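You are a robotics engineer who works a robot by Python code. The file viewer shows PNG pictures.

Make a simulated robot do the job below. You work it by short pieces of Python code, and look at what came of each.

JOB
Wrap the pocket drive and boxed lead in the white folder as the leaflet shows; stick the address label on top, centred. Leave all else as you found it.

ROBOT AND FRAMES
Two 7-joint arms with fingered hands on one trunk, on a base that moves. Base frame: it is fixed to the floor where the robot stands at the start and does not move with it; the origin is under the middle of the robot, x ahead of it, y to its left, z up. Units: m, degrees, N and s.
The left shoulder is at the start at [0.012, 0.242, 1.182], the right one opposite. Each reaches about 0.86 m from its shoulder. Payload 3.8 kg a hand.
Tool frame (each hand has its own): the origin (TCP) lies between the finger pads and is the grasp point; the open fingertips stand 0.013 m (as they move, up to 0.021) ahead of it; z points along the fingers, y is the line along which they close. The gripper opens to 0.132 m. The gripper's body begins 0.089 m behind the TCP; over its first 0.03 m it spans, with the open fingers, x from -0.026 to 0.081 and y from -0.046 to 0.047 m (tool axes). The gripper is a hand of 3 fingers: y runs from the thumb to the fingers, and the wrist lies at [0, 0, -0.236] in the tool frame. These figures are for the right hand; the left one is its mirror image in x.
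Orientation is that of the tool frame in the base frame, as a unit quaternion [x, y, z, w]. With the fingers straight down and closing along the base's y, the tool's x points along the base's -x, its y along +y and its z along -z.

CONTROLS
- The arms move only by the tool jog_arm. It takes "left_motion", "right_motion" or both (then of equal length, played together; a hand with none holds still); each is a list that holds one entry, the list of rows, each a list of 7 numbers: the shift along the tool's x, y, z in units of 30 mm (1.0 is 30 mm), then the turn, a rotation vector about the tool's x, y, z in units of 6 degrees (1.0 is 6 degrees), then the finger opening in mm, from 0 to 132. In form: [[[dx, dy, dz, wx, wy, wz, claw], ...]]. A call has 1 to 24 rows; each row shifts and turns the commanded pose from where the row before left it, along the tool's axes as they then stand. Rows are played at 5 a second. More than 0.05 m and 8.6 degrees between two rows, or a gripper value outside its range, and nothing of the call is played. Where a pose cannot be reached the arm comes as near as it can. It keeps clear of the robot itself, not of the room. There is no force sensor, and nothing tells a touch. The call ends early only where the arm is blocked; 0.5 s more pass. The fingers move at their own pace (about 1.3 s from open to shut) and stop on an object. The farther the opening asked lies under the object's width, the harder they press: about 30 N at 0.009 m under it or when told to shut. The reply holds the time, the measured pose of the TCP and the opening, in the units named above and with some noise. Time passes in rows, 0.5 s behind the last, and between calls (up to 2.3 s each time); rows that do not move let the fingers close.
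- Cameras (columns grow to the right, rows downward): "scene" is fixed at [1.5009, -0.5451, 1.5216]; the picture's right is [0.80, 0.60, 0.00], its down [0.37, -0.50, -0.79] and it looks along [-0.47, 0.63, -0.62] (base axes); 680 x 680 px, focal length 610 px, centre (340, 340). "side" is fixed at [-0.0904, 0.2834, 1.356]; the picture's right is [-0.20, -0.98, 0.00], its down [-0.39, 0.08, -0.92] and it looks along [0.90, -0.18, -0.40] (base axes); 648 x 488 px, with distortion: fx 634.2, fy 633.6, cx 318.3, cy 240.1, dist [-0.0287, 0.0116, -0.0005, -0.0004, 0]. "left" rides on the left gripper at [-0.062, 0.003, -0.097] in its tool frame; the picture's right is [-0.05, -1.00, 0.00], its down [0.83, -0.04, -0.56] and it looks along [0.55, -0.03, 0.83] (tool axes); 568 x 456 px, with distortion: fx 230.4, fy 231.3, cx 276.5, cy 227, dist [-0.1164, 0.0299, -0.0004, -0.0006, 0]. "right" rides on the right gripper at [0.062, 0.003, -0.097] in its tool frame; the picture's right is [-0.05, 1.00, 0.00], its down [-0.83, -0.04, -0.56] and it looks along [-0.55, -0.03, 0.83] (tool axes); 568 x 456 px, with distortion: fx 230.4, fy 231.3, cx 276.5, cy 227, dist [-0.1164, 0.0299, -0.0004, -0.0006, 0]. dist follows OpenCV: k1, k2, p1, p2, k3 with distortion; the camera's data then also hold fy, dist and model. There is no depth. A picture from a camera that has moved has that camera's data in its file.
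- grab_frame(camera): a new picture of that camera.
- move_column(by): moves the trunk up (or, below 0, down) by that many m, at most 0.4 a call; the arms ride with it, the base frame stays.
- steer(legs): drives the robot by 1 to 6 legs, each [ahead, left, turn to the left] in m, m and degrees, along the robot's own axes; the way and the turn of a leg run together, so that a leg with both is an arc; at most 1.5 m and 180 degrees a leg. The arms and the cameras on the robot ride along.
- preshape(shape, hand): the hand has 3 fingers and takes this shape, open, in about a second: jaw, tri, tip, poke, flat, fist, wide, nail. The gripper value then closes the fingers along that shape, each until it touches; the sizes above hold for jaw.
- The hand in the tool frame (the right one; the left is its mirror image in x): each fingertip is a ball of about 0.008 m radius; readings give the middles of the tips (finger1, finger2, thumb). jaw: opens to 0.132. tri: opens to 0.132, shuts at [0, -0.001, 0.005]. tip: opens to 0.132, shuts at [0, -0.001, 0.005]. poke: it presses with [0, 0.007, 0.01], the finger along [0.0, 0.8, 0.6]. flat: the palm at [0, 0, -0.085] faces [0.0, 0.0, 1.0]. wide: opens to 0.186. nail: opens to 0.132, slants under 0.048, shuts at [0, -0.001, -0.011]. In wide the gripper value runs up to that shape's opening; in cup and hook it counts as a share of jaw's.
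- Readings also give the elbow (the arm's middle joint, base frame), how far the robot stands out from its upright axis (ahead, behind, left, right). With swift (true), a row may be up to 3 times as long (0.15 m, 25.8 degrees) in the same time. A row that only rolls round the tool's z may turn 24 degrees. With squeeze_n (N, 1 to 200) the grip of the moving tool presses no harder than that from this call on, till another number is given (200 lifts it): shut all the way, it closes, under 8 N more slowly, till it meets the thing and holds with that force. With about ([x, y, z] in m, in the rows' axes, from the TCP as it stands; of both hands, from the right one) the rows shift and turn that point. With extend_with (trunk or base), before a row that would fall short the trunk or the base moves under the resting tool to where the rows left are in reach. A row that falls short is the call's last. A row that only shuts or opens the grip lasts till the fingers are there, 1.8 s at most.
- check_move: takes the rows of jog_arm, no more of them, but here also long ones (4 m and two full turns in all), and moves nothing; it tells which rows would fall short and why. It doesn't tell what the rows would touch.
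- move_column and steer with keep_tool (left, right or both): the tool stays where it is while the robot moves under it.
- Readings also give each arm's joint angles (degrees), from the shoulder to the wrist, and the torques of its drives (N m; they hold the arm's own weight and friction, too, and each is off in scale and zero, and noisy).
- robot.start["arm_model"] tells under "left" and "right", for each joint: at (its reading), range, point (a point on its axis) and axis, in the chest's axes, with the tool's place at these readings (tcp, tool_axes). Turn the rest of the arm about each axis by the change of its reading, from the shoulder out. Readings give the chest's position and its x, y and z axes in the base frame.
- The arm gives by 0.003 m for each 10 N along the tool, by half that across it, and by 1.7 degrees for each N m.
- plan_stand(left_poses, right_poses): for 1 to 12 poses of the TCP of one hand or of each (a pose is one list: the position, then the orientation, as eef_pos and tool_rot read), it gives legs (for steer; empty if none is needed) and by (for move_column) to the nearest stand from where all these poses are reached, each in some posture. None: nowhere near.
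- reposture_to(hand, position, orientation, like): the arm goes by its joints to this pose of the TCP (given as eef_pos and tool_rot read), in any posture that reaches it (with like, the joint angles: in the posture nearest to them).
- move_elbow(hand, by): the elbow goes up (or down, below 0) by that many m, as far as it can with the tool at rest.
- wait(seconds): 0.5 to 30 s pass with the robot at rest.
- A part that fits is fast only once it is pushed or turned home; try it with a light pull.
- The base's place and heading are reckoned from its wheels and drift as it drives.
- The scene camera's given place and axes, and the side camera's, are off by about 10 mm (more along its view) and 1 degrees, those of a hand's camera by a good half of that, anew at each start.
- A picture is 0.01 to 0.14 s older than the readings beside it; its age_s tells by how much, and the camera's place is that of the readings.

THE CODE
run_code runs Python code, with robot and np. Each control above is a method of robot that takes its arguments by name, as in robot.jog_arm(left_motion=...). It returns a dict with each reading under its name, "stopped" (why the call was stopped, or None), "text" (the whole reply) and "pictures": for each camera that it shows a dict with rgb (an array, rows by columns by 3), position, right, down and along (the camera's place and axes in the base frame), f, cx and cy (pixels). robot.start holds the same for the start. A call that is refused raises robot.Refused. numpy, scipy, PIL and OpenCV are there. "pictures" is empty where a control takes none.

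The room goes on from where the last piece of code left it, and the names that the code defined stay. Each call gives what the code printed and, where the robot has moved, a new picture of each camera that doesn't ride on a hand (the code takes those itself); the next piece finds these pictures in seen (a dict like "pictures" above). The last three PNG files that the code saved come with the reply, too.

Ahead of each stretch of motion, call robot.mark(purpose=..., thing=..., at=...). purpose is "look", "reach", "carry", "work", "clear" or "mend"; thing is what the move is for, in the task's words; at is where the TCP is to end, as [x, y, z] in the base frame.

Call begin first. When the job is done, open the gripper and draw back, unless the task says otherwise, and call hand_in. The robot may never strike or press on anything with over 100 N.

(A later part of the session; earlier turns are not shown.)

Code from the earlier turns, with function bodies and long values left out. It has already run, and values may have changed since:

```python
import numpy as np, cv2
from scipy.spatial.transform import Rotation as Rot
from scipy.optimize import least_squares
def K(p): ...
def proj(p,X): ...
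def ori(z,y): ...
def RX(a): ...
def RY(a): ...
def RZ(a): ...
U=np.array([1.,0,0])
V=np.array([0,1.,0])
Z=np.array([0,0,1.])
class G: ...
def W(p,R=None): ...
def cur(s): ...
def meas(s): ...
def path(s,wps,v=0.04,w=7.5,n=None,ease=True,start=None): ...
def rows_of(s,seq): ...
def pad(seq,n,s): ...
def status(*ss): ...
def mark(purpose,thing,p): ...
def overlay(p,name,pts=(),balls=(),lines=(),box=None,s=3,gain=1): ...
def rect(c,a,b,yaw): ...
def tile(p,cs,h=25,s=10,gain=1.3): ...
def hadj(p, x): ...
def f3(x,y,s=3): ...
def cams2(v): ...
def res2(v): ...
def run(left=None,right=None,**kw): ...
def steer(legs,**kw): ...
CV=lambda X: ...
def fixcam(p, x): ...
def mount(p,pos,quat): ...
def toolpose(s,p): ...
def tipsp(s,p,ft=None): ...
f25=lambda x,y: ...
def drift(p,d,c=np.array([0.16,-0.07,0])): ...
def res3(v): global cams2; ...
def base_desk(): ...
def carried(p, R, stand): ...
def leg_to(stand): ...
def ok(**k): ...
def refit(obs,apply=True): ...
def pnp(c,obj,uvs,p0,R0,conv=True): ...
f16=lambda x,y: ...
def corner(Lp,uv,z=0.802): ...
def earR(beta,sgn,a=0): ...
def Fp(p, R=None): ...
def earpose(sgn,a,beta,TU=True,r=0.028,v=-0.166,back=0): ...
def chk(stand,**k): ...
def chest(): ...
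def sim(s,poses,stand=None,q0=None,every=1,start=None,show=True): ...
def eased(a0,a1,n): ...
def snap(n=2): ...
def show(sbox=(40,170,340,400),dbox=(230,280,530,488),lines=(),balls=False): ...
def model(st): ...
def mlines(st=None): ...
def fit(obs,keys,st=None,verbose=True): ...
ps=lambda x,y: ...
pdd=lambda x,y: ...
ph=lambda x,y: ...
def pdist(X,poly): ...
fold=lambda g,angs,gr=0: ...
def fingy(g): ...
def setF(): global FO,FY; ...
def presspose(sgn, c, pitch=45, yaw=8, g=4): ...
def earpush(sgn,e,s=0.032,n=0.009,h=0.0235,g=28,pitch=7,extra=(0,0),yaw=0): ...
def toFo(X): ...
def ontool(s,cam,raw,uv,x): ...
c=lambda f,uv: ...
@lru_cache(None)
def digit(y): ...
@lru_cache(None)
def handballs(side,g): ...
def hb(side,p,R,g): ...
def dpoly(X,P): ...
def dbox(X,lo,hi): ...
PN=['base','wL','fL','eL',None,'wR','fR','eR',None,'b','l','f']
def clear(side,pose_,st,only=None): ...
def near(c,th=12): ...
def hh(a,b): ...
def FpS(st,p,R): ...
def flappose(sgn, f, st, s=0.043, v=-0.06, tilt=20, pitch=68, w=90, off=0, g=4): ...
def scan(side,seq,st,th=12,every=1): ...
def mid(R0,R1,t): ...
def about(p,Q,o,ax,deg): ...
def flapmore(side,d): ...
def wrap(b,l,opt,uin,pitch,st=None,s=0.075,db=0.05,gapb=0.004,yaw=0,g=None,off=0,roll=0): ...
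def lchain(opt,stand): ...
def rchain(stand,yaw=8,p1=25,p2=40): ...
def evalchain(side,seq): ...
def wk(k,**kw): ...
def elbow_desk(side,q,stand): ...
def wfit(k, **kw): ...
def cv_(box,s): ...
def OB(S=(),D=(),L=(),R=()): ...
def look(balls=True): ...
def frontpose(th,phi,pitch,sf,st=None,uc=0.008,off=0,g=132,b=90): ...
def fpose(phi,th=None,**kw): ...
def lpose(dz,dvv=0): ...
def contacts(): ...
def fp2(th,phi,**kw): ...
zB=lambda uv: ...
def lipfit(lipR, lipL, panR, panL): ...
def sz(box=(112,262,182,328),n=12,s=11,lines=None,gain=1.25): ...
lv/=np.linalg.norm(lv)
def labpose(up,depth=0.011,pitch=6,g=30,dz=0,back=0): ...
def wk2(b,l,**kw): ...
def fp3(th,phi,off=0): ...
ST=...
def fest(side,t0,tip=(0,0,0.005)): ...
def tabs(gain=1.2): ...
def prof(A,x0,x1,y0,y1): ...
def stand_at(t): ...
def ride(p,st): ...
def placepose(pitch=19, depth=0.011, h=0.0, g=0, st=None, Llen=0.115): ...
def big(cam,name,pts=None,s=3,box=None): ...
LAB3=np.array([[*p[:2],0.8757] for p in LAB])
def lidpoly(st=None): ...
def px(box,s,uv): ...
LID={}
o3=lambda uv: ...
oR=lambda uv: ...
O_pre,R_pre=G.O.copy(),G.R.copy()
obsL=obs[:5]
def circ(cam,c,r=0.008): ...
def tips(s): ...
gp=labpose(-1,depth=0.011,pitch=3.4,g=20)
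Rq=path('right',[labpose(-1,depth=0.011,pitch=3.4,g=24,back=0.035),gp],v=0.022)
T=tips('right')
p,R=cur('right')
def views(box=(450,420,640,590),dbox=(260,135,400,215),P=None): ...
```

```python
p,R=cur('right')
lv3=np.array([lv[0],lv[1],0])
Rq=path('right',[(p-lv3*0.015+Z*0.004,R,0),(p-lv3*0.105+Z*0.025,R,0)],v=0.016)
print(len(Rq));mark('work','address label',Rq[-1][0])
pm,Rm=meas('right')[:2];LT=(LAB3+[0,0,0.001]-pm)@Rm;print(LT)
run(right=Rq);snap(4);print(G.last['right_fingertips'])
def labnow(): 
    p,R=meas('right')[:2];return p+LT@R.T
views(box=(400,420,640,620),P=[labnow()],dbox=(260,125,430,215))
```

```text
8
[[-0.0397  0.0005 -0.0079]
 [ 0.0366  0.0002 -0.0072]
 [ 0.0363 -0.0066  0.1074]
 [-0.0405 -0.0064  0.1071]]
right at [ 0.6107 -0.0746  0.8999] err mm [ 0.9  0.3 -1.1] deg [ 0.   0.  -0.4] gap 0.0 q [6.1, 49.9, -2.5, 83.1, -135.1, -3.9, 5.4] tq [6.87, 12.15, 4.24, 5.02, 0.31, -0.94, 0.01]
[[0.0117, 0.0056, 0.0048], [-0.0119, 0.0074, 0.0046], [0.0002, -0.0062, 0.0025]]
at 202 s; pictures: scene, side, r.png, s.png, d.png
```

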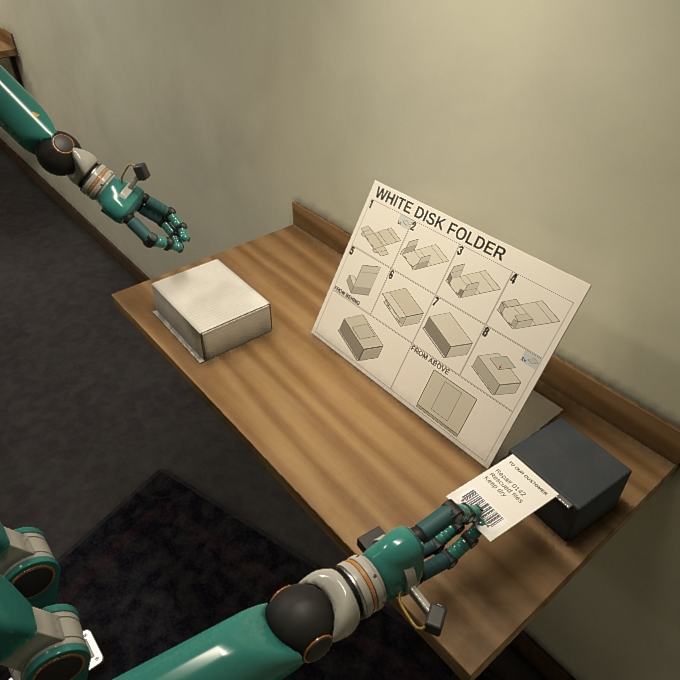

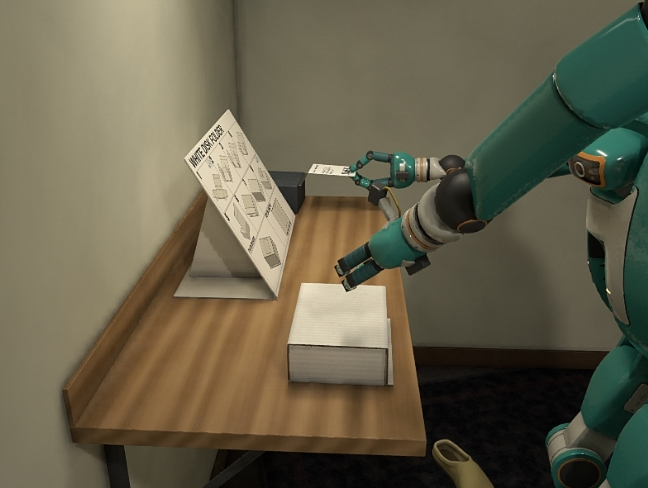

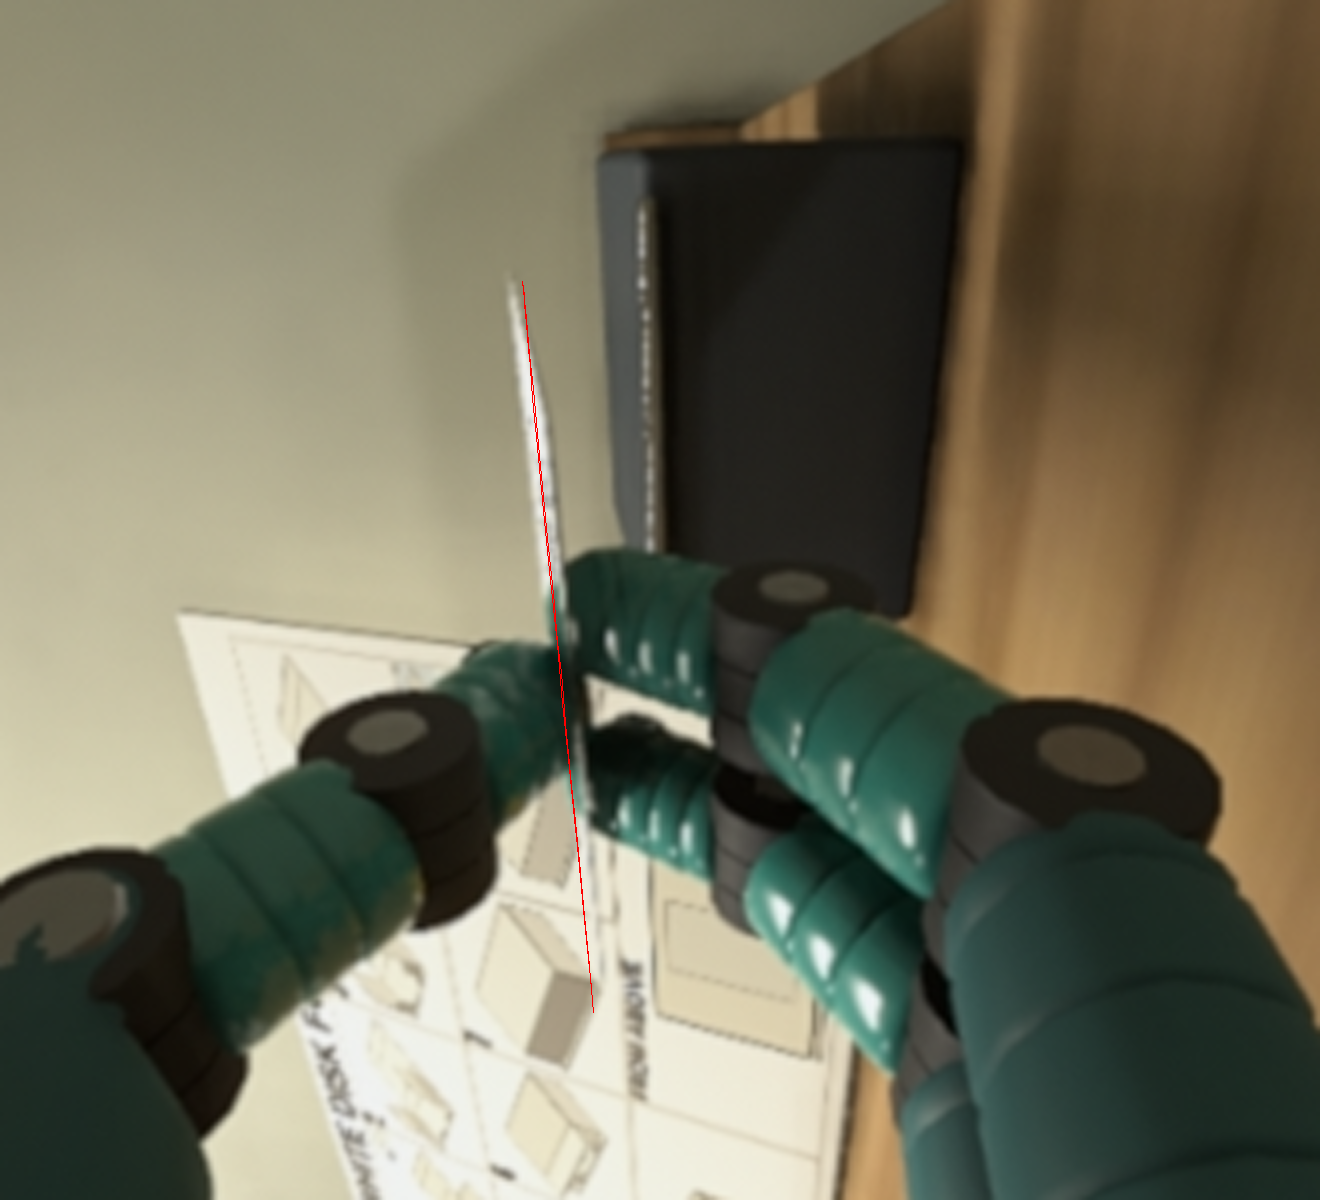

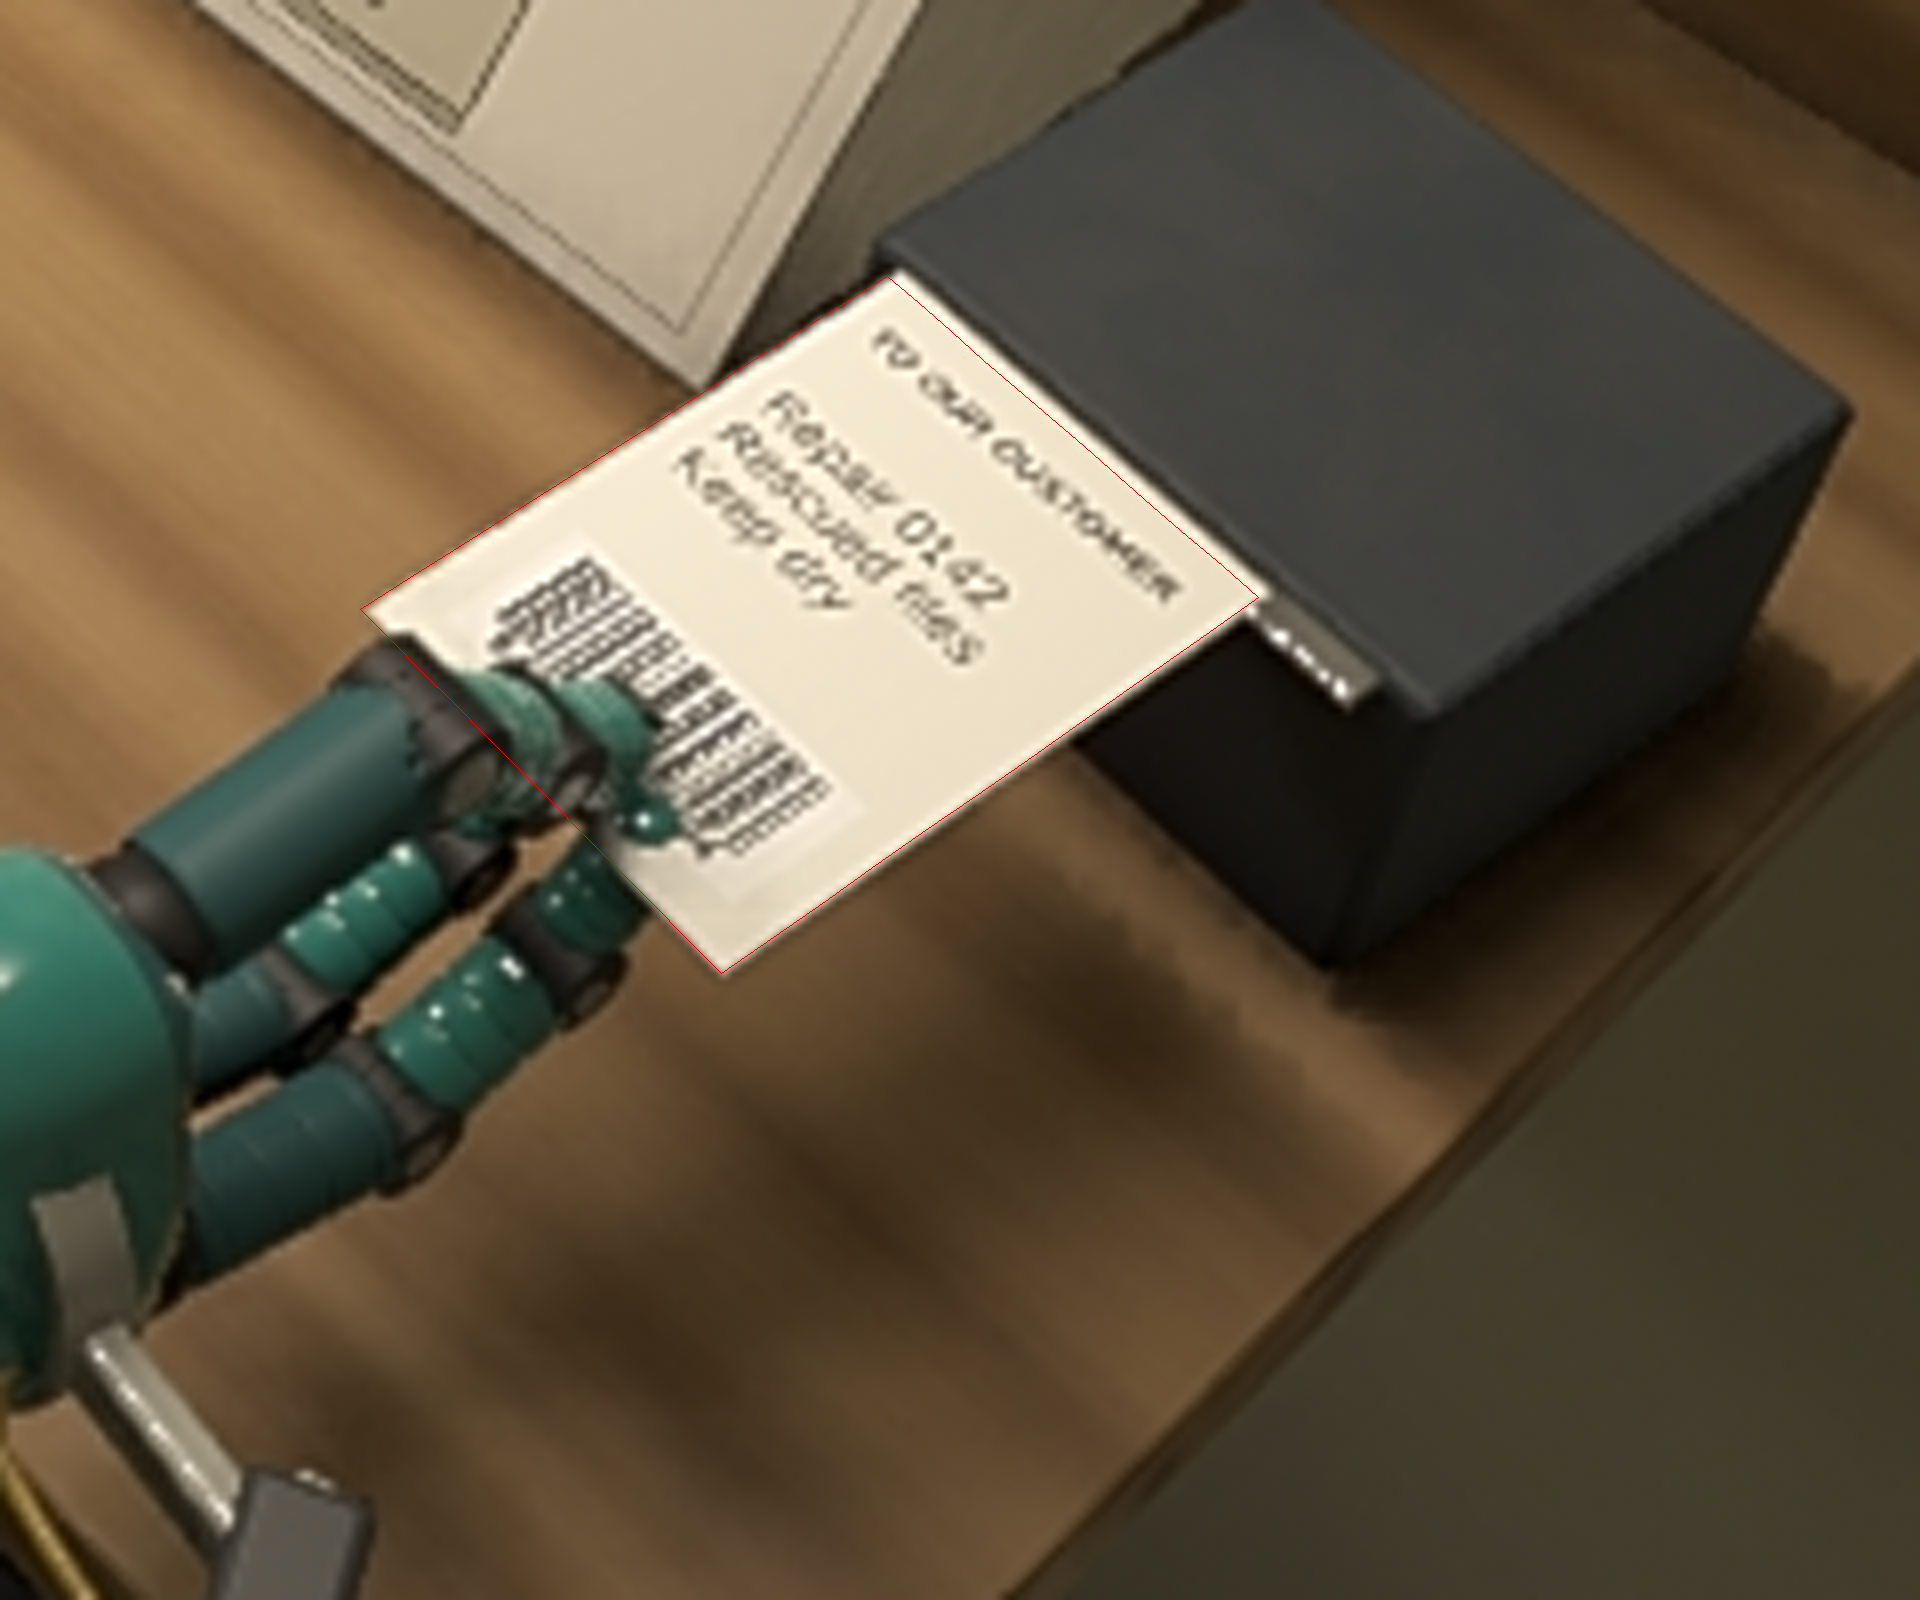

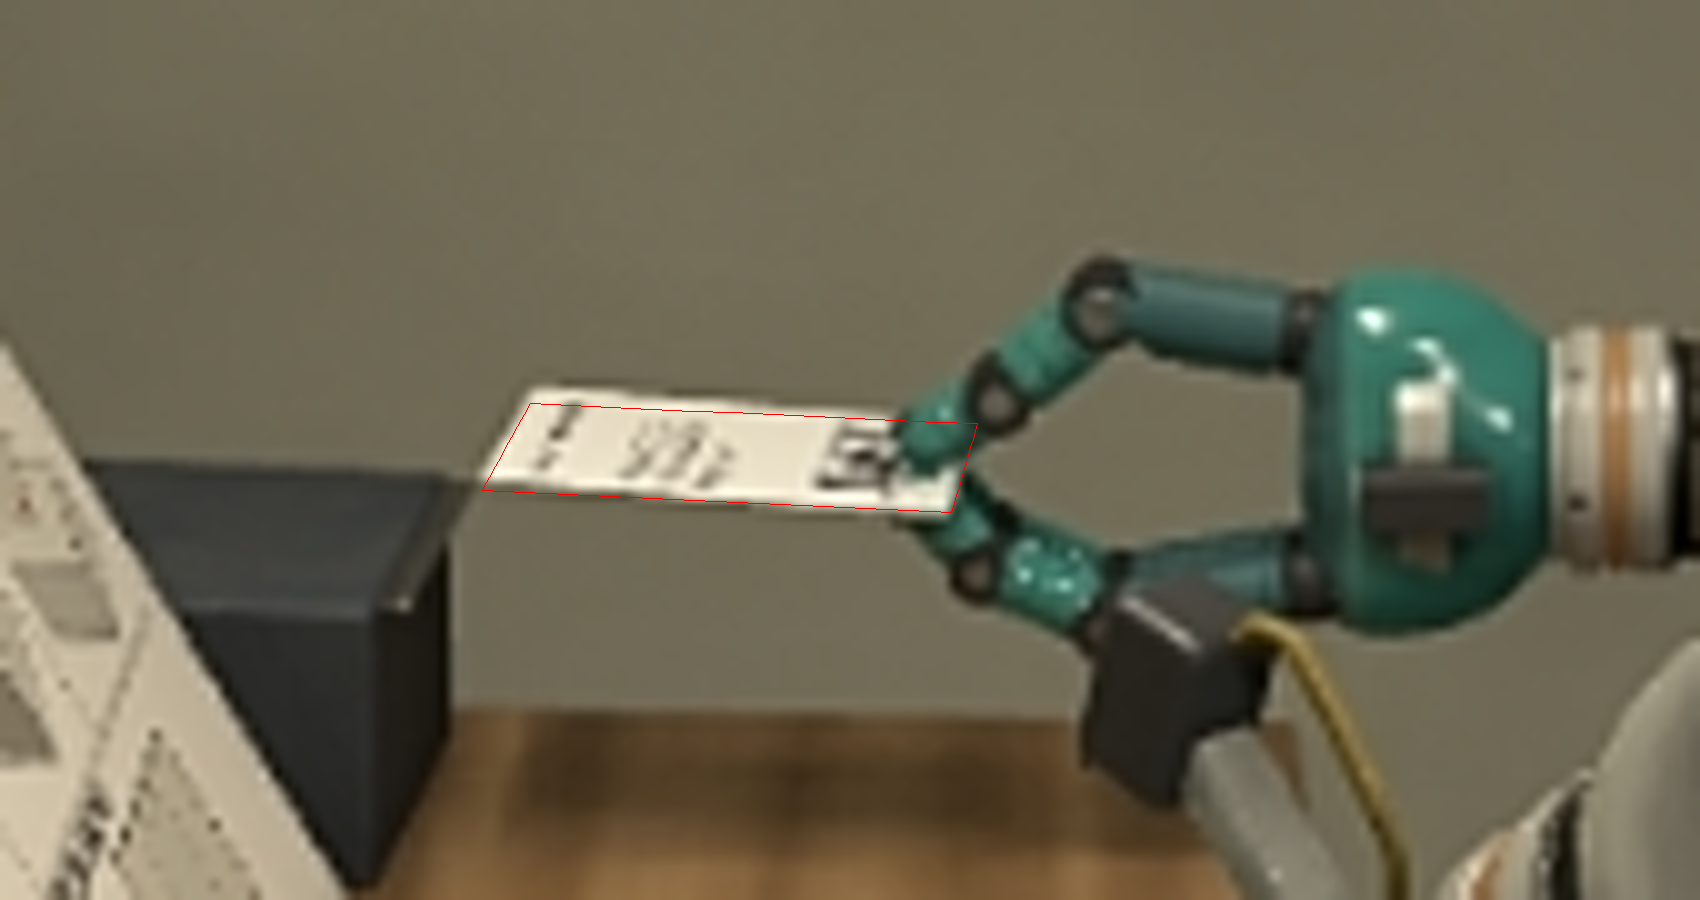

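```python
LC=np.mean(list(LID.values()),0);LC[2]=0.8648;LYAW=-1.4;ML=RZ(LYAW);print(LC)
# label in the tool frame, refit from the two fixed cameras
def fitlab(obs,P0):
    c0=P0.mean(0)
    def Pof(x): return (P0-c0)@Rot.from_rotvec(np.radians(x[3:])).as_matrix().T+c0+x[:3]
    f=lambda x:np.concatenate([proj(c,W(Pof(x)[i]))[0]-uv for c,i,uv in obs])
    s=least_squares(f,np.zeros(6),x_scale=[.001]*3+[1]*3);print('shift mm',np.round(s.x[:3]*1000,1),'rot',np.round(s.x[3:],1),'rms',np.sqrt(np.mean(s.fun**2)).round(2));return Pof(s.x)
a=lambda uv:px((400,420),8,uv);b=lambda uv:px((260,125),10,uv)
Pn=fitlab([(G.Sc,0,a((362,611))),(G.Sc,1,a((724,976))),(G.Sc,2,a((1272,592))),(G.Sc,3,a((897,270))),(G.Dc,0,b((951,514))),(G.Dc,2,b((532,386))),(G.Dc,3,b((481,484)))],labnow())
pm,Rm=meas('right')[:2];LT=(Pn-pm)@Rm;print(LT)
def labframe(P):
    far=(P[2]+P[3])/2;y=far-(P[0]+P[1])/2;y/=np.linalg.norm(y);x=(P[1]+P[2]-P[0]-P[3]);x-=y*(x@y);x/=np.linalg.norm(x);return far,np.c_[x,y,np.cross(x,y)]
def place(tilt=15,h=0,du=0,dv=0,g=0):
    far,A=labframe(LT);Q=ML@RX(-tilt)@A.T
    return (LC+ML@[du,0.0575+dv,h]-Q@far,Q,g)
for t in (13,14,15,16,17): print(t,np.round(place(t)[0],4),near(clear('right',place(t),ST),20),near(clear('right',(place(t)[0]+Z*0.004,place(t)[1],8),ST),20))
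def pinpose(c,yaw=20,pitch=48,g=4):   # left hand, lower fingertip's ball centre at c (lid frame)
    Q=RZ(yaw)@RY(pitch)@ori(U,V);return (LC+ML@np.array(c,float)-Q@[0.012,fingy(g),0.005],Q,g)
for yaw in (10,20,30,45):
    pn=pinpose([0,0.050,0.011],yaw);print(yaw,hh(pn,place(15)),near(clear('left',pn,ST),20),robot.check_move(left_motion=[rows_of('left',[pn])])['text'].split('\n')[0]);sim('left',[pn])
```

```text
[-0.0402 -0.057   0.8648]
shift mm [ 1.  -0.   1.4] rot [ 1.4 -1.  -0.5] rms 0.2
[[-0.0392  0.0011 -0.0074]
 [ 0.0372 -0.0002 -0.0075]
 [ 0.0378 -0.01    0.1068]
 [-0.039  -0.0087  0.1074]]
13 [-0.0403 -0.1043  0.8888] {'l': (-5.6, 'f+M'), 'f': (-5.5, 'f+M')} {'l': (-4.9, 'f+M'), 'f': (-4.9, 'f+M')}
14 [-0.0403 -0.1039  0.8906] {'l': (-3.4, 'f+M'), 'f': (-3.3, 'f+M')} {'l': (-2.6, 'f+M'), 'f': (-2.6, 'f+M')}
15 [-0.0403 -0.1034  0.8924] {'l': (-1.1, 'f+M'), 'f': (-1.0, 'f+M')} {'l': (-0.3, 'f+M'), 'f': (-0.3, 'f+M')}
16 [-0.0403 -0.1029  0.8942] {'l': (1.1, 'f+M'), 'f': (1.1, 'f+M')} {'l': (2.0, 'f+M'), 'f': (2.0, 'f+M')}
17 [-0.0403 -0.1024  0.896 ] {'l': (3.2, 'f+M'), 'f': (3.2, 'f+M')} {'l': (4.2, 'f+M'), 'f': (4.2, 'f+M')}
10 (23, 'thP', 'thD') {'b': (12.9, 'f-D'), 'l': (2.8, 'f-Dtip')} every row is in reach
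l 0 [  89   53 -104   72  -27   37 -166] 
20 (20, 'thP', 'thD') {'b': (13.5, 'f-D'), 'l': (2.8, 'f-Dtip')} every row is in reach
l 0 [  95   54 -112   81  -24   24 -158] 
30 (21, 'thP', 'thD') {'b': (14.0, 'f-D'), 'l': (2.8, 'f-Dtip')} every row is in reach
l 0 [ 101   53 -122   87  -17   11 -152] 
45 (24, 'thP', 'thM') {'b': (14.1, 'f-Dtip'), 'l': (2.8, 'f-Dtip')} every row is in reach
l 0 [ 109   48 -134   95   -4   -6 -146]
at 202 s; pictures: scene, side
```

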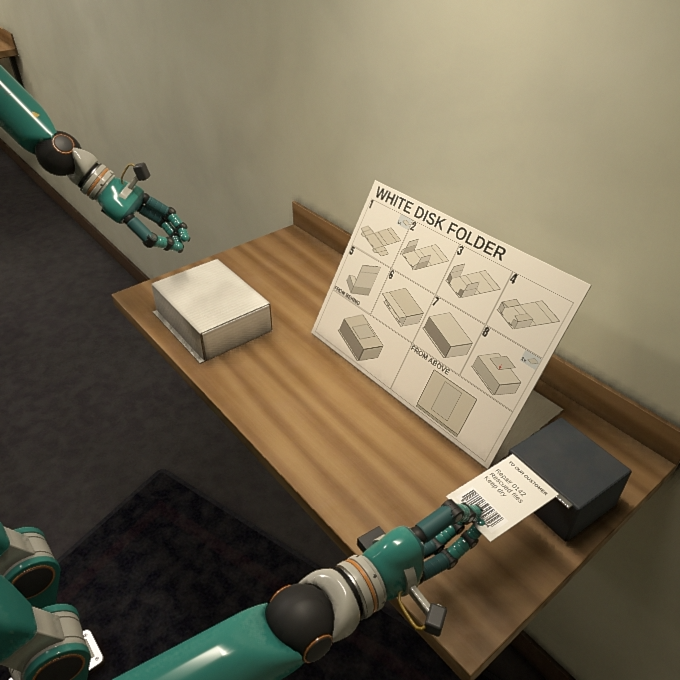

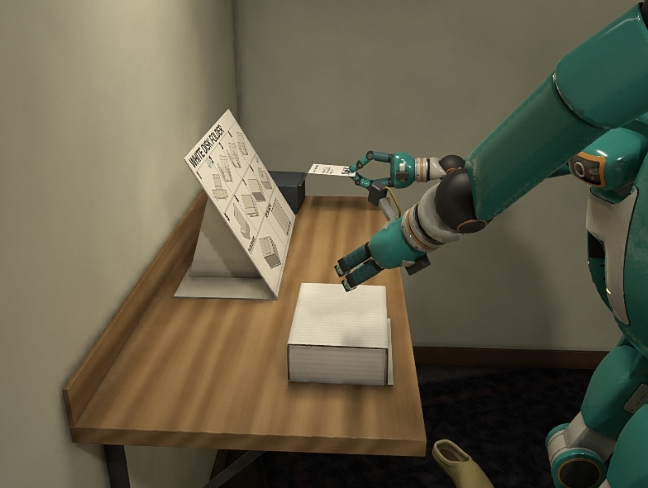

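```python
O_r,R_r=G.O.copy(),G.R.copy()
Tr=tips('left')
G.O,G.R=O_pre.copy(),R_pre.copy();refit(obsL);O_l,R_l=G.O.copy(),G.R.copy()
Tl=tips('left');print((Tr-Tl)*1000);snap(4)
big(G.Sc,'s.png',[circ(G.Sc,t) for t in Tl]+[[t] for t in Tr],s=14,box=(130,195,210,270))
big(G.Dc,'d.png',[circ(G.Dc,t) for t in Tl]+[[t] for t in Tr],s=14,box=(320,230,400,305))
def pinpose(c,yaw=20,pitch=48,roll=0,g=4):
    Q=RZ(yaw)@RY(pitch)@ori(U,V)@RZ(roll);return (LC+ML@np.array(c,float)-Q@[0.012,fingy(g),0.005],Q,g)
pl17=place(17)
for yaw in (10,25,45):
  for pitch in (42,55):
    for roll in (-30,-15,0,15,30):
        pn=pinpose([-0.005,0.050,0.011],yaw,pitch,roll);q=sim('left',[pn],show=False)[0]
        print(yaw,pitch,roll,hh(pn,pl17),clear('left',pn,ST,only=['l']),np.round(q).astype(int))
```

```text
drift [0.001  0.0109 0.7081] rms px 0.9206721088882756 [-0.7 -0.6  0.4  0.3 -0.7 -0.4  1.5 -1.3  0.4  1.7]
[[4.1643 2.2537 0.    ]
 [4.2075 2.2027 0.    ]
 [4.2516 2.2834 0.    ]]
10 42 -30 (38, 'thP', 'thD') {'l': (2.8, 'f-Dtip')} [  89   52 -108   69  -10   38 -150]
10 42 -15 (29, 'thP', 'thD') {'l': (2.8, 'f-Dtip')} [  86   53 -102   70  -18   38 -161]
10 42 0 (23, 'thP', 'thDtip') {'l': (2.8, 'f-Dtip')} [  82   54  -95   71  -27   39 -170]
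10 42 15 (24, 'thP', 'thDtip') {'l': (2.8, 'f-Dtip')} [  70   53  -72   72  -51   45 -172]
10 42 30 (27, 'thP', 'f-Dtip') {'l': (2.8, 'f-Dtip')} [  56   47  -45   72  -75   58 -172]
10 55 -30 (41, 'thP', 'thD') {'l': (2.8, 'f-Dtip')} [ 103   45 -126   69   -8   37 -142]
10 55 -15 (29, 'thP', 'thD') {'l': (2.8, 'f-Dtip')} [ 100   47 -121   70  -16   37 -152]
10 55 0 (22, 'thP', 'thD') {'l': (2.8, 'f-Dtip')} [  96   49 -113   71  -28   38 -160]
10 55 15 (22, 'thP', 'thDtip') {'l': (2.8, 'f-Dtip')} [  93   51 -106   73  -37   39 -170]
10 55 30 (27, 'thM', 'thDtip') {'l': (2.8, 'f-Dtip')} [  79   52  -82   73  -61   48 -172]
25 42 -30 (38, 'thP', 'thD') {'l': (2.8, 'f-Dtip')} [  94   55 -114   83   -6   17 -142]
25 42 -15 (25, 'thP', 'thD') {'l': (2.8, 'f-Dtip')} [  92   56 -110   84  -15   17 -150]
25 42 0 (15, 'thP', 'thDtip') {'l': (2.8, 'f-Dtip')} [  89   57 -107   85  -24   17 -158]
25 42 15 (10, 'thP', 'thDtip') {'l': (2.8, 'f-Dtip')} [  85   58 -101   86  -36   18 -164]
25 42 30 (13, 'thP', 'f-Dtip') {'l': (2.8, 'f-Dtip')} [  81   59  -94   86  -48   20 -171]
25 55 -30 (45, 'thP', 'thD') {'l': (2.8, 'f-Dtip')} [ 109   44 -135   79    2   21 -135]
25 55 -15 (32, 'thP', 'thD') {'l': (2.8, 'f-Dtip')} [ 108   46 -131   80   -7   21 -143]
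25 55 0 (20, 'thP', 'thD') {'l': (2.8, 'f-Dtip')} [ 106   47 -128   81  -16   20 -152]
25 55 15 (13, 'thP', 'thDtip') {'l': (2.8, 'f-Dtip')} [ 103   50 -122   82  -29   21 -157]
25 55 30 (13, 'thP', 'thDtip') {'l': (2.8, 'f-Dtip')} [  99   52 -116   83  -42   23 -163]
45 42 -30 (32, 'palm', 'thM') {'l': (2.8, 'f-Dtip')} [ 100   54 -122   95    3   -8 -133]
45 42 -15 (25, 'palm', 'thM') {'l': (2.8, 'f-Dtip')} [ 101   54 -123   96   -3   -9 -141]
45 42 0 (15, 'thP', 'thD') {'l': (2.8, 'f-Dtip')} [ 102   53 -126   97  -11  -10 -147]
45 42 15 (6, 'thP', 'thD') {'l': (2.8, 'f-Dtip')} [ 104   52 -128   97  -18  -11 -153]
45 42 30 (0, 'thP', 'thDtip') {'l': (2.8, 'f-Dtip')} [ 105   51 -131   98  -27  -13 -158]
45 55 -30 (40, 'box', 'thM') {'l': (2.8, 'f-Dtip')} [ 116   40 -143   88   17    4 -127]
45 55 -15 (37, 'palm', 'thM') {'l': (2.8, 'f-Dtip')} [ 116   40 -142   89   10    3 -135]
45 55 0 (27, 'thP', 'thM') {'l': (2.8, 'f-Dtip')} [ 116   40 -142   90    1    2 -142]
45 55 15 (16, 'thP', 'thD') {'l': (2.8, 'f-Dtip')} [ 115   41 -141   91   -8    1 -148]
45 55 30 (6, 'thP', 'thDtip') {'l': (2.8, 'f-Dtip')} [ 115   41 -141   92  -20    1 -152]
at 202 s; pictures: s.png, d.png
```

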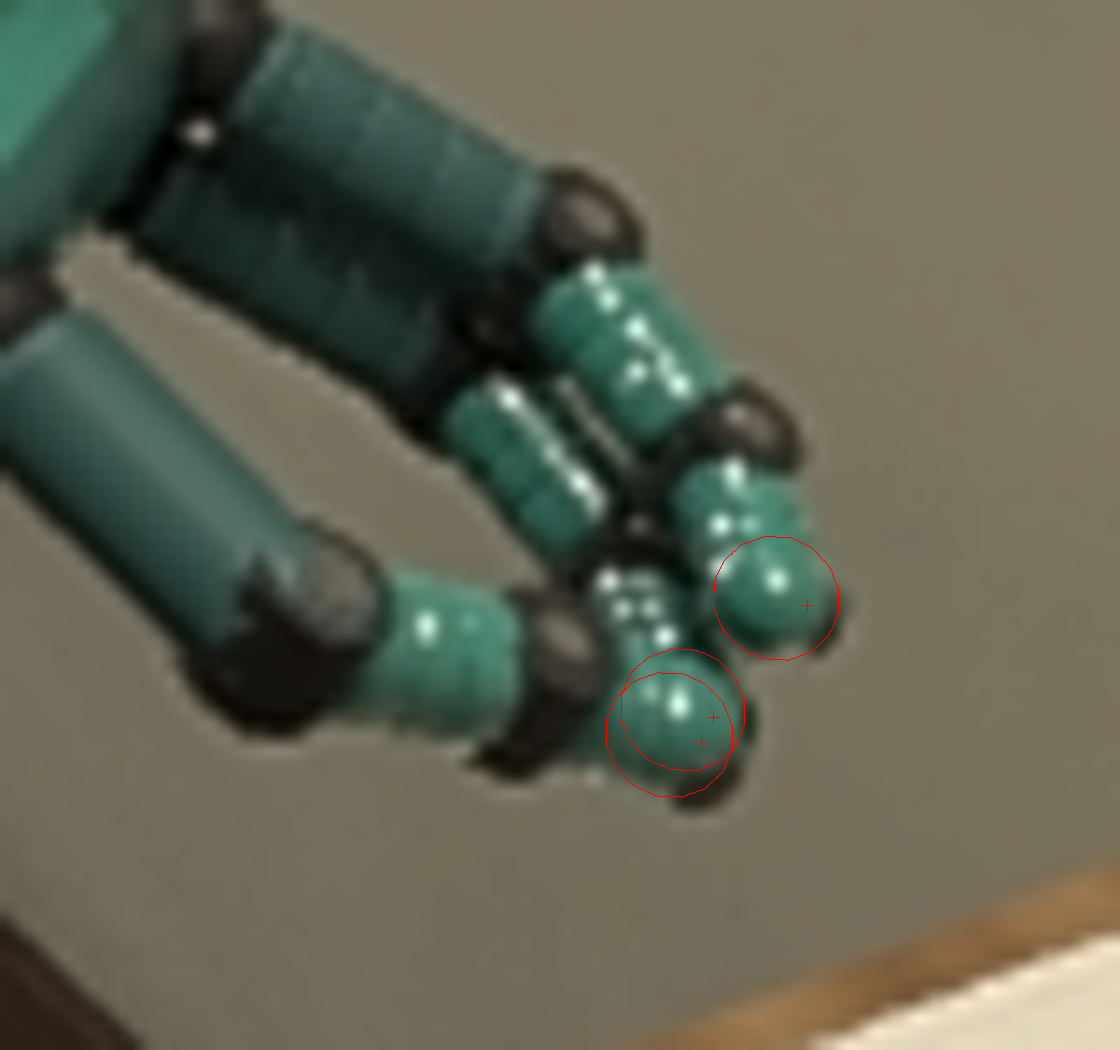

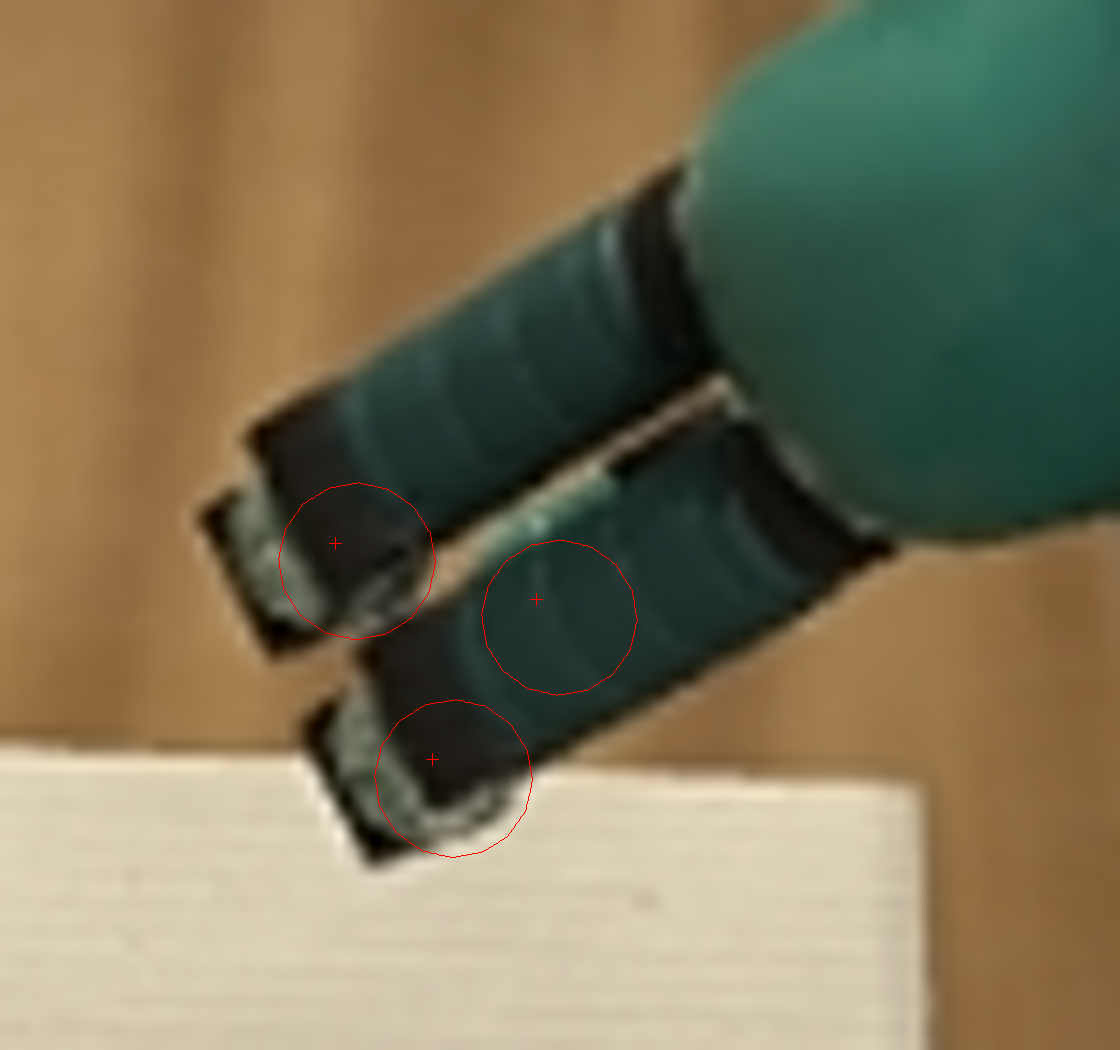

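```python
for yaw in (10,25,40):
  for pitch in (20,26):
    for roll in (-15,-7,0):
        pn=pinpose([-0.008,0.050,0.011],yaw,pitch,roll);q=sim('left',[pn],show=False)[0]
        X,r,N=hb('left',*pn);zz=X[:,2]-r-LC[2];o=np.argsort(zz)
        low={}
        for i in o:
            low.setdefault(N[i],round(zz[i]*1000,1))
        print(yaw,pitch,roll,hh(pn,pl17),list(low.items())[:5],np.round(q).astype(int),robot.check_move(left_motion=[rows_of('left',[pn])])['text'].split('\n')[0][:30])
```

```text
10 20 -15 (32, 'thM', 'thDtip') [('f-Dtip', np.float64(3.0)), ('f-D', np.float64(3.1)), ('f-M', np.float64(3.5)), ('f-P', np.float64(8.2)), ('box', np.float64(17.7))] [  58   49  -62   62  -26   51 -172] every row is in reach
10 20 -7 (30, 'thM', 'thDtip') [('f-Dtip', np.float64(3.0)), ('f-D', np.float64(3.5)), ('f-M', np.float64(5.3)), ('f-P', np.float64(12.1)), ('box', np.float64(15.9))] [  52   46  -47   62  -42   54 -172] every row is in reach
10 20 0 (28, 'thP', 'f-Dtip') [('f-Dtip', np.float64(3.0)), ('f-D', np.float64(3.8)), ('f-M', np.float64(7.0)), ('thDtip', np.float64(14.3)), ('box', np.float64(14.6))] [  47   41  -35   62  -55   59 -172] every row is in reach
10 26 -15 (32, 'thM', 'thDtip') [('f-Dtip', np.float64(3.0)), ('f-D', np.float64(3.4)), ('f-M', np.float64(5.2)), ('f-P', np.float64(13.1)), ('thDtip', np.float64(18.1))] [  67   53  -77   65  -19   45 -172] every row is in reach
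10 26 -7 (29, 'thM', 'thDtip') [('f-Dtip', np.float64(3.0)), ('f-D', np.float64(3.8)), ('f-M', np.float64(7.0)), ('thDtip', np.float64(15.9)), ('f-P', np.float64(16.8))] [  60   51  -63   65  -34   48 -172] every row is in reach
10 26 0 (28, 'thM', 'thDtip') [('f-Dtip', np.float64(3.0)), ('f-D', np.float64(4.1)), ('f-M', np.float64(8.5)), ('thDtip', np.float64(13.8)), ('thD', np.float64(14.9))] [  55   48  -51   66  -46   52 -172] every row is in reach
25 20 -15 (20, 'thP', 'thDtip') [('f-Dtip', np.float64(3.0)), ('f-D', np.float64(3.1)), ('f-M', np.float64(3.5)), ('f-P', np.float64(8.2)), ('box', np.float64(17.7))] [  54   56  -64   81  -24   25 -166] every row is in reach
25 20 -7 (16, 'thP', 'thDtip') [('f-Dtip', np.float64(3.0)), ('f-D', np.float64(3.5)), ('f-M', np.float64(5.3)), ('f-P', np.float64(12.1)), ('box', np.float64(15.9))] [  52   56  -61   81  -29   25 -171] every row is in reach
25 20 0 (14, 'thP', 'thDtip') [('f-Dtip', np.float64(3.0)), ('f-D', np.float64(3.8)), ('f-M', np.float64(7.0)), ('thDtip', np.float64(14.3)), ('box', np.float64(14.6))] [  49   54  -55   81  -39   27 -171] every row is in reach
25 26 -15 (21, 'thP', 'thD') [('f-Dtip', np.float64(3.0)), ('f-D', np.float64(3.4)), ('f-M', np.float64(5.2)), ('f-P', np.float64(13.1)), ('thDtip', np.float64(18.1))] [  64   59  -77   83  -21   21 -163] every row is in reach
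25 26 -7 (17, 'thP', 'thDtip') [('f-Dtip', np.float64(3.0)), ('f-D', np.float64(3.8)), ('f-M', np.float64(7.0)), ('thDtip', np.float64(15.9)), ('f-P', np.float64(16.8))] [  62   59  -74   83  -26   21 -167] every row is in reach
25 26 0 (14, 'thP', 'thDtip') [('f-Dtip', np.float64(3.0)), ('f-D', np.float64(4.1)), ('f-M', np.float64(8.5)), ('thDtip', np.float64(13.8)), ('thD', np.float64(14.9))] [  60   59  -71   83  -32   22 -170] every row is in reach
40 20 -15 (13, 'thP', 'thD') [('f-Dtip', np.float64(3.0)), ('f-D', np.float64(3.1)), ('f-M', np.float64(3.5)), ('f-P', np.float64(8.2)), ('box', np.float64(17.7))] [  54   60  -70   94  -40   -1 -144] every row is in reach
40 20 -7 (8, 'thP', 'thDtip') [('f-Dtip', np.float64(3.0)), ('f-D', np.float64(3.5)), ('f-M', np.float64(5.3)), ('f-P', np.float64(12.1)), ('box', np.float64(15.9))] [  55   60  -70   94  -45   -2 -147] every row is in reach
40 20 0 (5, 'thP', 'thDtip') [('f-Dtip', np.float64(3.0)), ('f-D', np.float64(3.8)), ('f-M', np.float64(7.0)), ('thDtip', np.float64(14.3)), ('box', np.float64(14.6))] [  55   60  -71   95  -51   -3 -147] every row is in reach
40 26 -15 (16, 'thP', 'thD') [('f-Dtip', np.float64(3.0)), ('f-D', np.float64(3.4)), ('f-M', np.float64(5.2)), ('f-P', np.float64(13.1)), ('thDtip', np.float64(18.1))] [  68   62  -86   95  -29   -5 -145] every row is in reach
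40 26 -7 (11, 'thP', 'thD') [('f-Dtip', np.float64(3.0)), ('f-D', np.float64(3.8)), ('f-M', np.float64(7.0)), ('thDtip', np.float64(15.9)), ('f-P', np.float64(16.8))] [  69   62  -87   96  -34   -5 -147] every row is in reach
40 26 0 (7, 'thP', 'thDtip') [('f-Dtip', np.float64(3.0)), ('f-D', np.float64(4.1)), ('f-M', np.float64(8.5)), ('thDtip', np.float64(13.8)), ('thD', np.float64(14.9))] [  69   62  -88   96  -39   -6 -149] every row is in reach
at 202 s; pictures: scene, side
```

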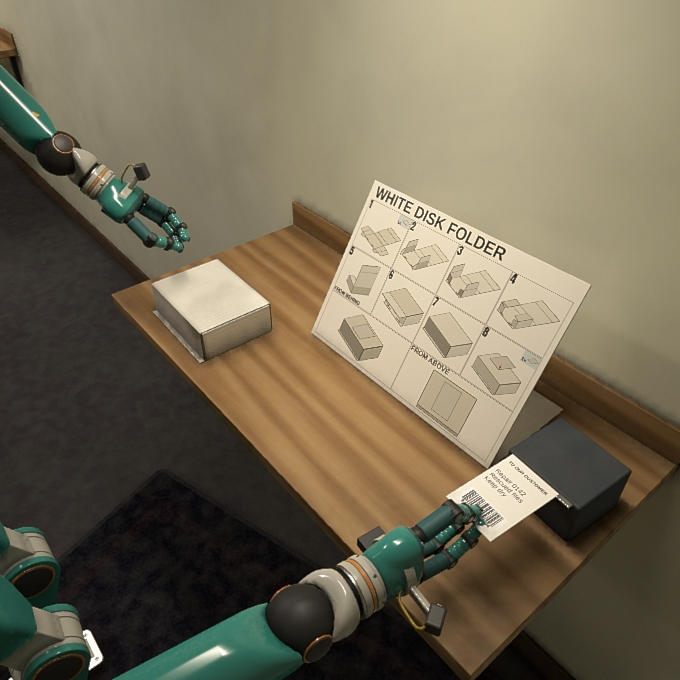

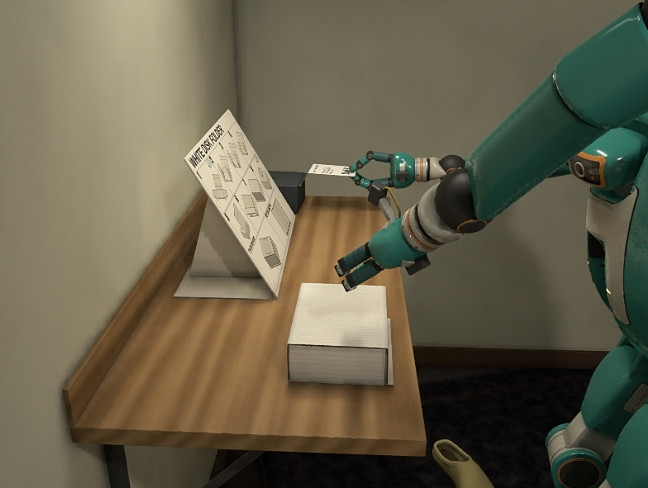

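```python
def labat(ps): return ps[0]+LT@ps[1].T
def labclear(side,ps,P,n=4):
    X,r,N=hb(side,*ps);d=dpoly(X,P)-r;low={}
    for i in np.argsort(d): low.setdefault(N[i],round(float(d[i])*1000,1))
    return list(low.items())[:n]
P17=labat(pl17)
for yaw,pitch,roll in [(15,26,-18),(15,26,-25),(12,28,-20),(18,28,-22)]:
    pn=pinpose([-0.008,0.051,0.0105],yaw,pitch,roll);print(yaw,pitch,roll,hh(pn,pl17),labclear('left',pn,P17),clear('left',pn,ST,only=['l','fL','b']));sim('left',[pn])
PIN=(15,27,-20)
lw=pinpose([-0.030,0.055,0.050],*PIN)
hov=place(17,h=0.012)
p,R=cur('right')
Rq=path('right',[(np.array([0.42,-0.10,0.925]),mid(R,hov[1],0.3),0),(np.array([0.12,-0.105,0.945]),mid(R,hov[1],0.85),0),(hov[0]+[0.02,0,0.015],hov[1],0),hov],v=0.04)
N=len(Rq);print(N)
pl,Rl=cur('left')
L=pad(path('left',[lw],n=10),N,'left')
print([hh(a,b)[0] for a,b in zip(L,Rq)]);scan('right',Rq,ST,th=20);scan('left',L,ST,th=20)
print([labclear('left',a,labat(b),1) for a,b in list(zip(L,Rq))[-6:]])
print([np.round(labat(b)[2],3) for b in Rq[::2]])
print(ok(left=L,right=Rq))
```

```text
15 26 -18 (30, 'thP', 'thD') [('thDtip', 14.9), ('thD', 15.1), ('thM', 16.5), ('f-Dtip', 25.0)] {'fL': (6.8, 'f-M'), 'b': (7.4, 'f-M'), 'l': (2.3, 'f-Dtip')}
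l 0 [  67   56  -79   71  -17   37 -168] 
15 26 -25 (34, 'thP', 'thD') [('thDtip', 17.2), ('thD', 17.7), ('thM', 20.3), ('f-Dtip', 25.0)] {'fL': (4.6, 'f-M'), 'b': (6.8, 'f-M'), 'l': (2.3, 'f-Dtip')}
l 0 [  69   56  -82   70  -13   37 -163] 
12 28 -20 (33, 'thP', 'thD') [('thDtip', 15.2), ('thD', 15.6), ('thM', 17.9), ('f-Dtip', 25.0)] {'fL': (7.5, 'f-M'), 'b': (7.0, 'f-M'), 'l': (2.3, 'f-Dtip')}
l 0 [  71   54  -83   68  -15   41 -167] 
18 28 -22 (30, 'thP', 'thD') [('thDtip', 16.0), ('thD', 16.3), ('thM', 18.3), ('f-Dtip', 25.0)] {'fL': (6.1, 'f-M'), 'b': (8.1, 'f-M'), 'l': (2.3, 'f-Dtip')}
l 0 [  69   57  -83   75  -15   31 -161] 
20
[610, 591, 569, 544, 515, 483, 447, 409, 367, 321, 276, 233, 193, 157, 125, 99, 81, 69, 60, 55]
r 19 {'l': (14.8, 'f+M'), 'f': (14.8, 'f+M')}
[[('thM', 113.4)], [('thM', 88.3)], [('thM', 68.7)], [('thM', 55.0)], [('thD', 47.3)], [('thDtip', 47.1)]]
[array([0.635, 0.021, 0.906]), array([0.593, 0.015, 0.91 ]), array([0.537, 0.009, 0.914]), array([0.462, 0.004, 0.918]), array([0.372, 0.002, 0.921]), array([ 0.276, -0.001,  0.922]), array([ 0.186, -0.002,  0.92 ]), array([ 0.11 , -0.002,  0.914]), array([ 0.052, -0.001,  0.902]), array([ 0.014, -0.001,  0.889])]
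True
at 202 s; pictures: scene, side
```

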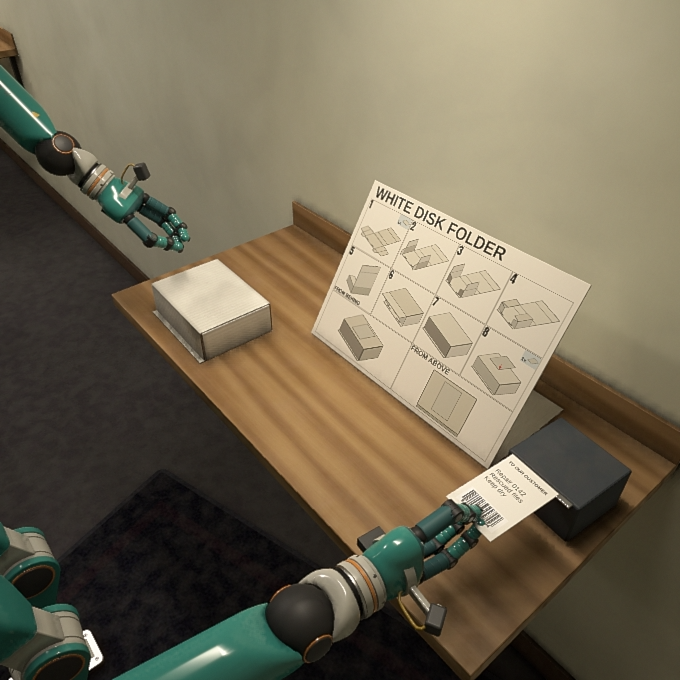

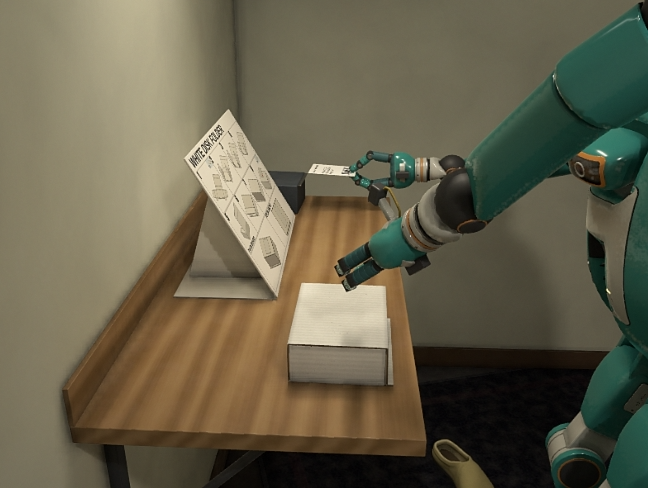

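```python
print(P17)
def drect(X,P):
    o=P[0];a=P[1]-o;b=P[3]-o;la,lb=np.linalg.norm(a),np.linalg.norm(b);a=a/la;b=b/lb
    s=np.clip((X-o)@a,0,la);t=np.clip((X-o)@b,0,lb);return np.linalg.norm(X-o-np.outer(s,a)-np.outer(t,b),axis=1)
def labclear(side,ps,P,n=4):
    X,r,N=hb(side,*ps);d=drect(X,P)-r;low={}
    for i in np.argsort(d): low.setdefault(N[i],round(float(d[i])*1000,1))
    return list(low.items())[:n]
for yaw,pitch,roll in [(15,26,-18),(15,27,-20),(15,26,-25),(12,28,-20),(18,28,-22)]:
    pn=pinpose([-0.008,0.051,0.0105],yaw,pitch,roll);print(yaw,pitch,roll,labclear('left',pn,P17,6))
print([labclear('left',a,labat(b),1) for a,b in list(zip(L,Rq))[-6:]])
print(model(ST)[1][PN.index('l')])
```

```text
[[-0.0796 -0.1087  0.8985]
 [-0.0033 -0.1102  0.8984]
 [-0.0004 -0.0005  0.8648]
 [-0.0772  0.0015  0.8648]]
15 26 -18 [('f-Dtip', 0.1), ('f-D', 0.9), ('f-M', 4.0), ('thDtip', 11.6), ('thD', 12.4), ('thM', 15.8)]
15 27 -20 [('f-Dtip', 0.1), ('f-D', 0.9), ('f-M', 3.8), ('thDtip', 12.1), ('thD', 13.1), ('thM', 17.0)]
15 26 -25 [('f-Dtip', 0.1), ('f-D', 0.6), ('f-M', 2.4), ('thDtip', 13.8), ('thD', 15.0), ('thM', 19.6)]
12 28 -20 [('f-Dtip', 0.1), ('f-D', 1.0), ('f-M', 4.4), ('thDtip', 11.8), ('thD', 12.9), ('thM', 17.0)]
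18 28 -22 [('f-Dtip', 0.1), ('f-D', 0.8), ('f-M', 3.4), ('thDtip', 12.8), ('thD', 13.9), ('thM', 18.3)]
[[('thDtip', 82.4)], [('thDtip', 52.8)], [('thDtip', 31.8)], [('f-Dtip', 20.9)], [('f-Dtip', 16.6)], [('f-Dtip', 27.6)]]
[array([-0.1346,  0.0162,  0.8635]), array([0.0603, 0.0098, 0.8635]), array([ 0.0556, -0.1326,  0.8635]), array([-0.1393, -0.1262,  0.8635]), array([-0.1346,  0.0162,  0.8635])]
at 202 s; pictures: none, as the robot has not moved
```

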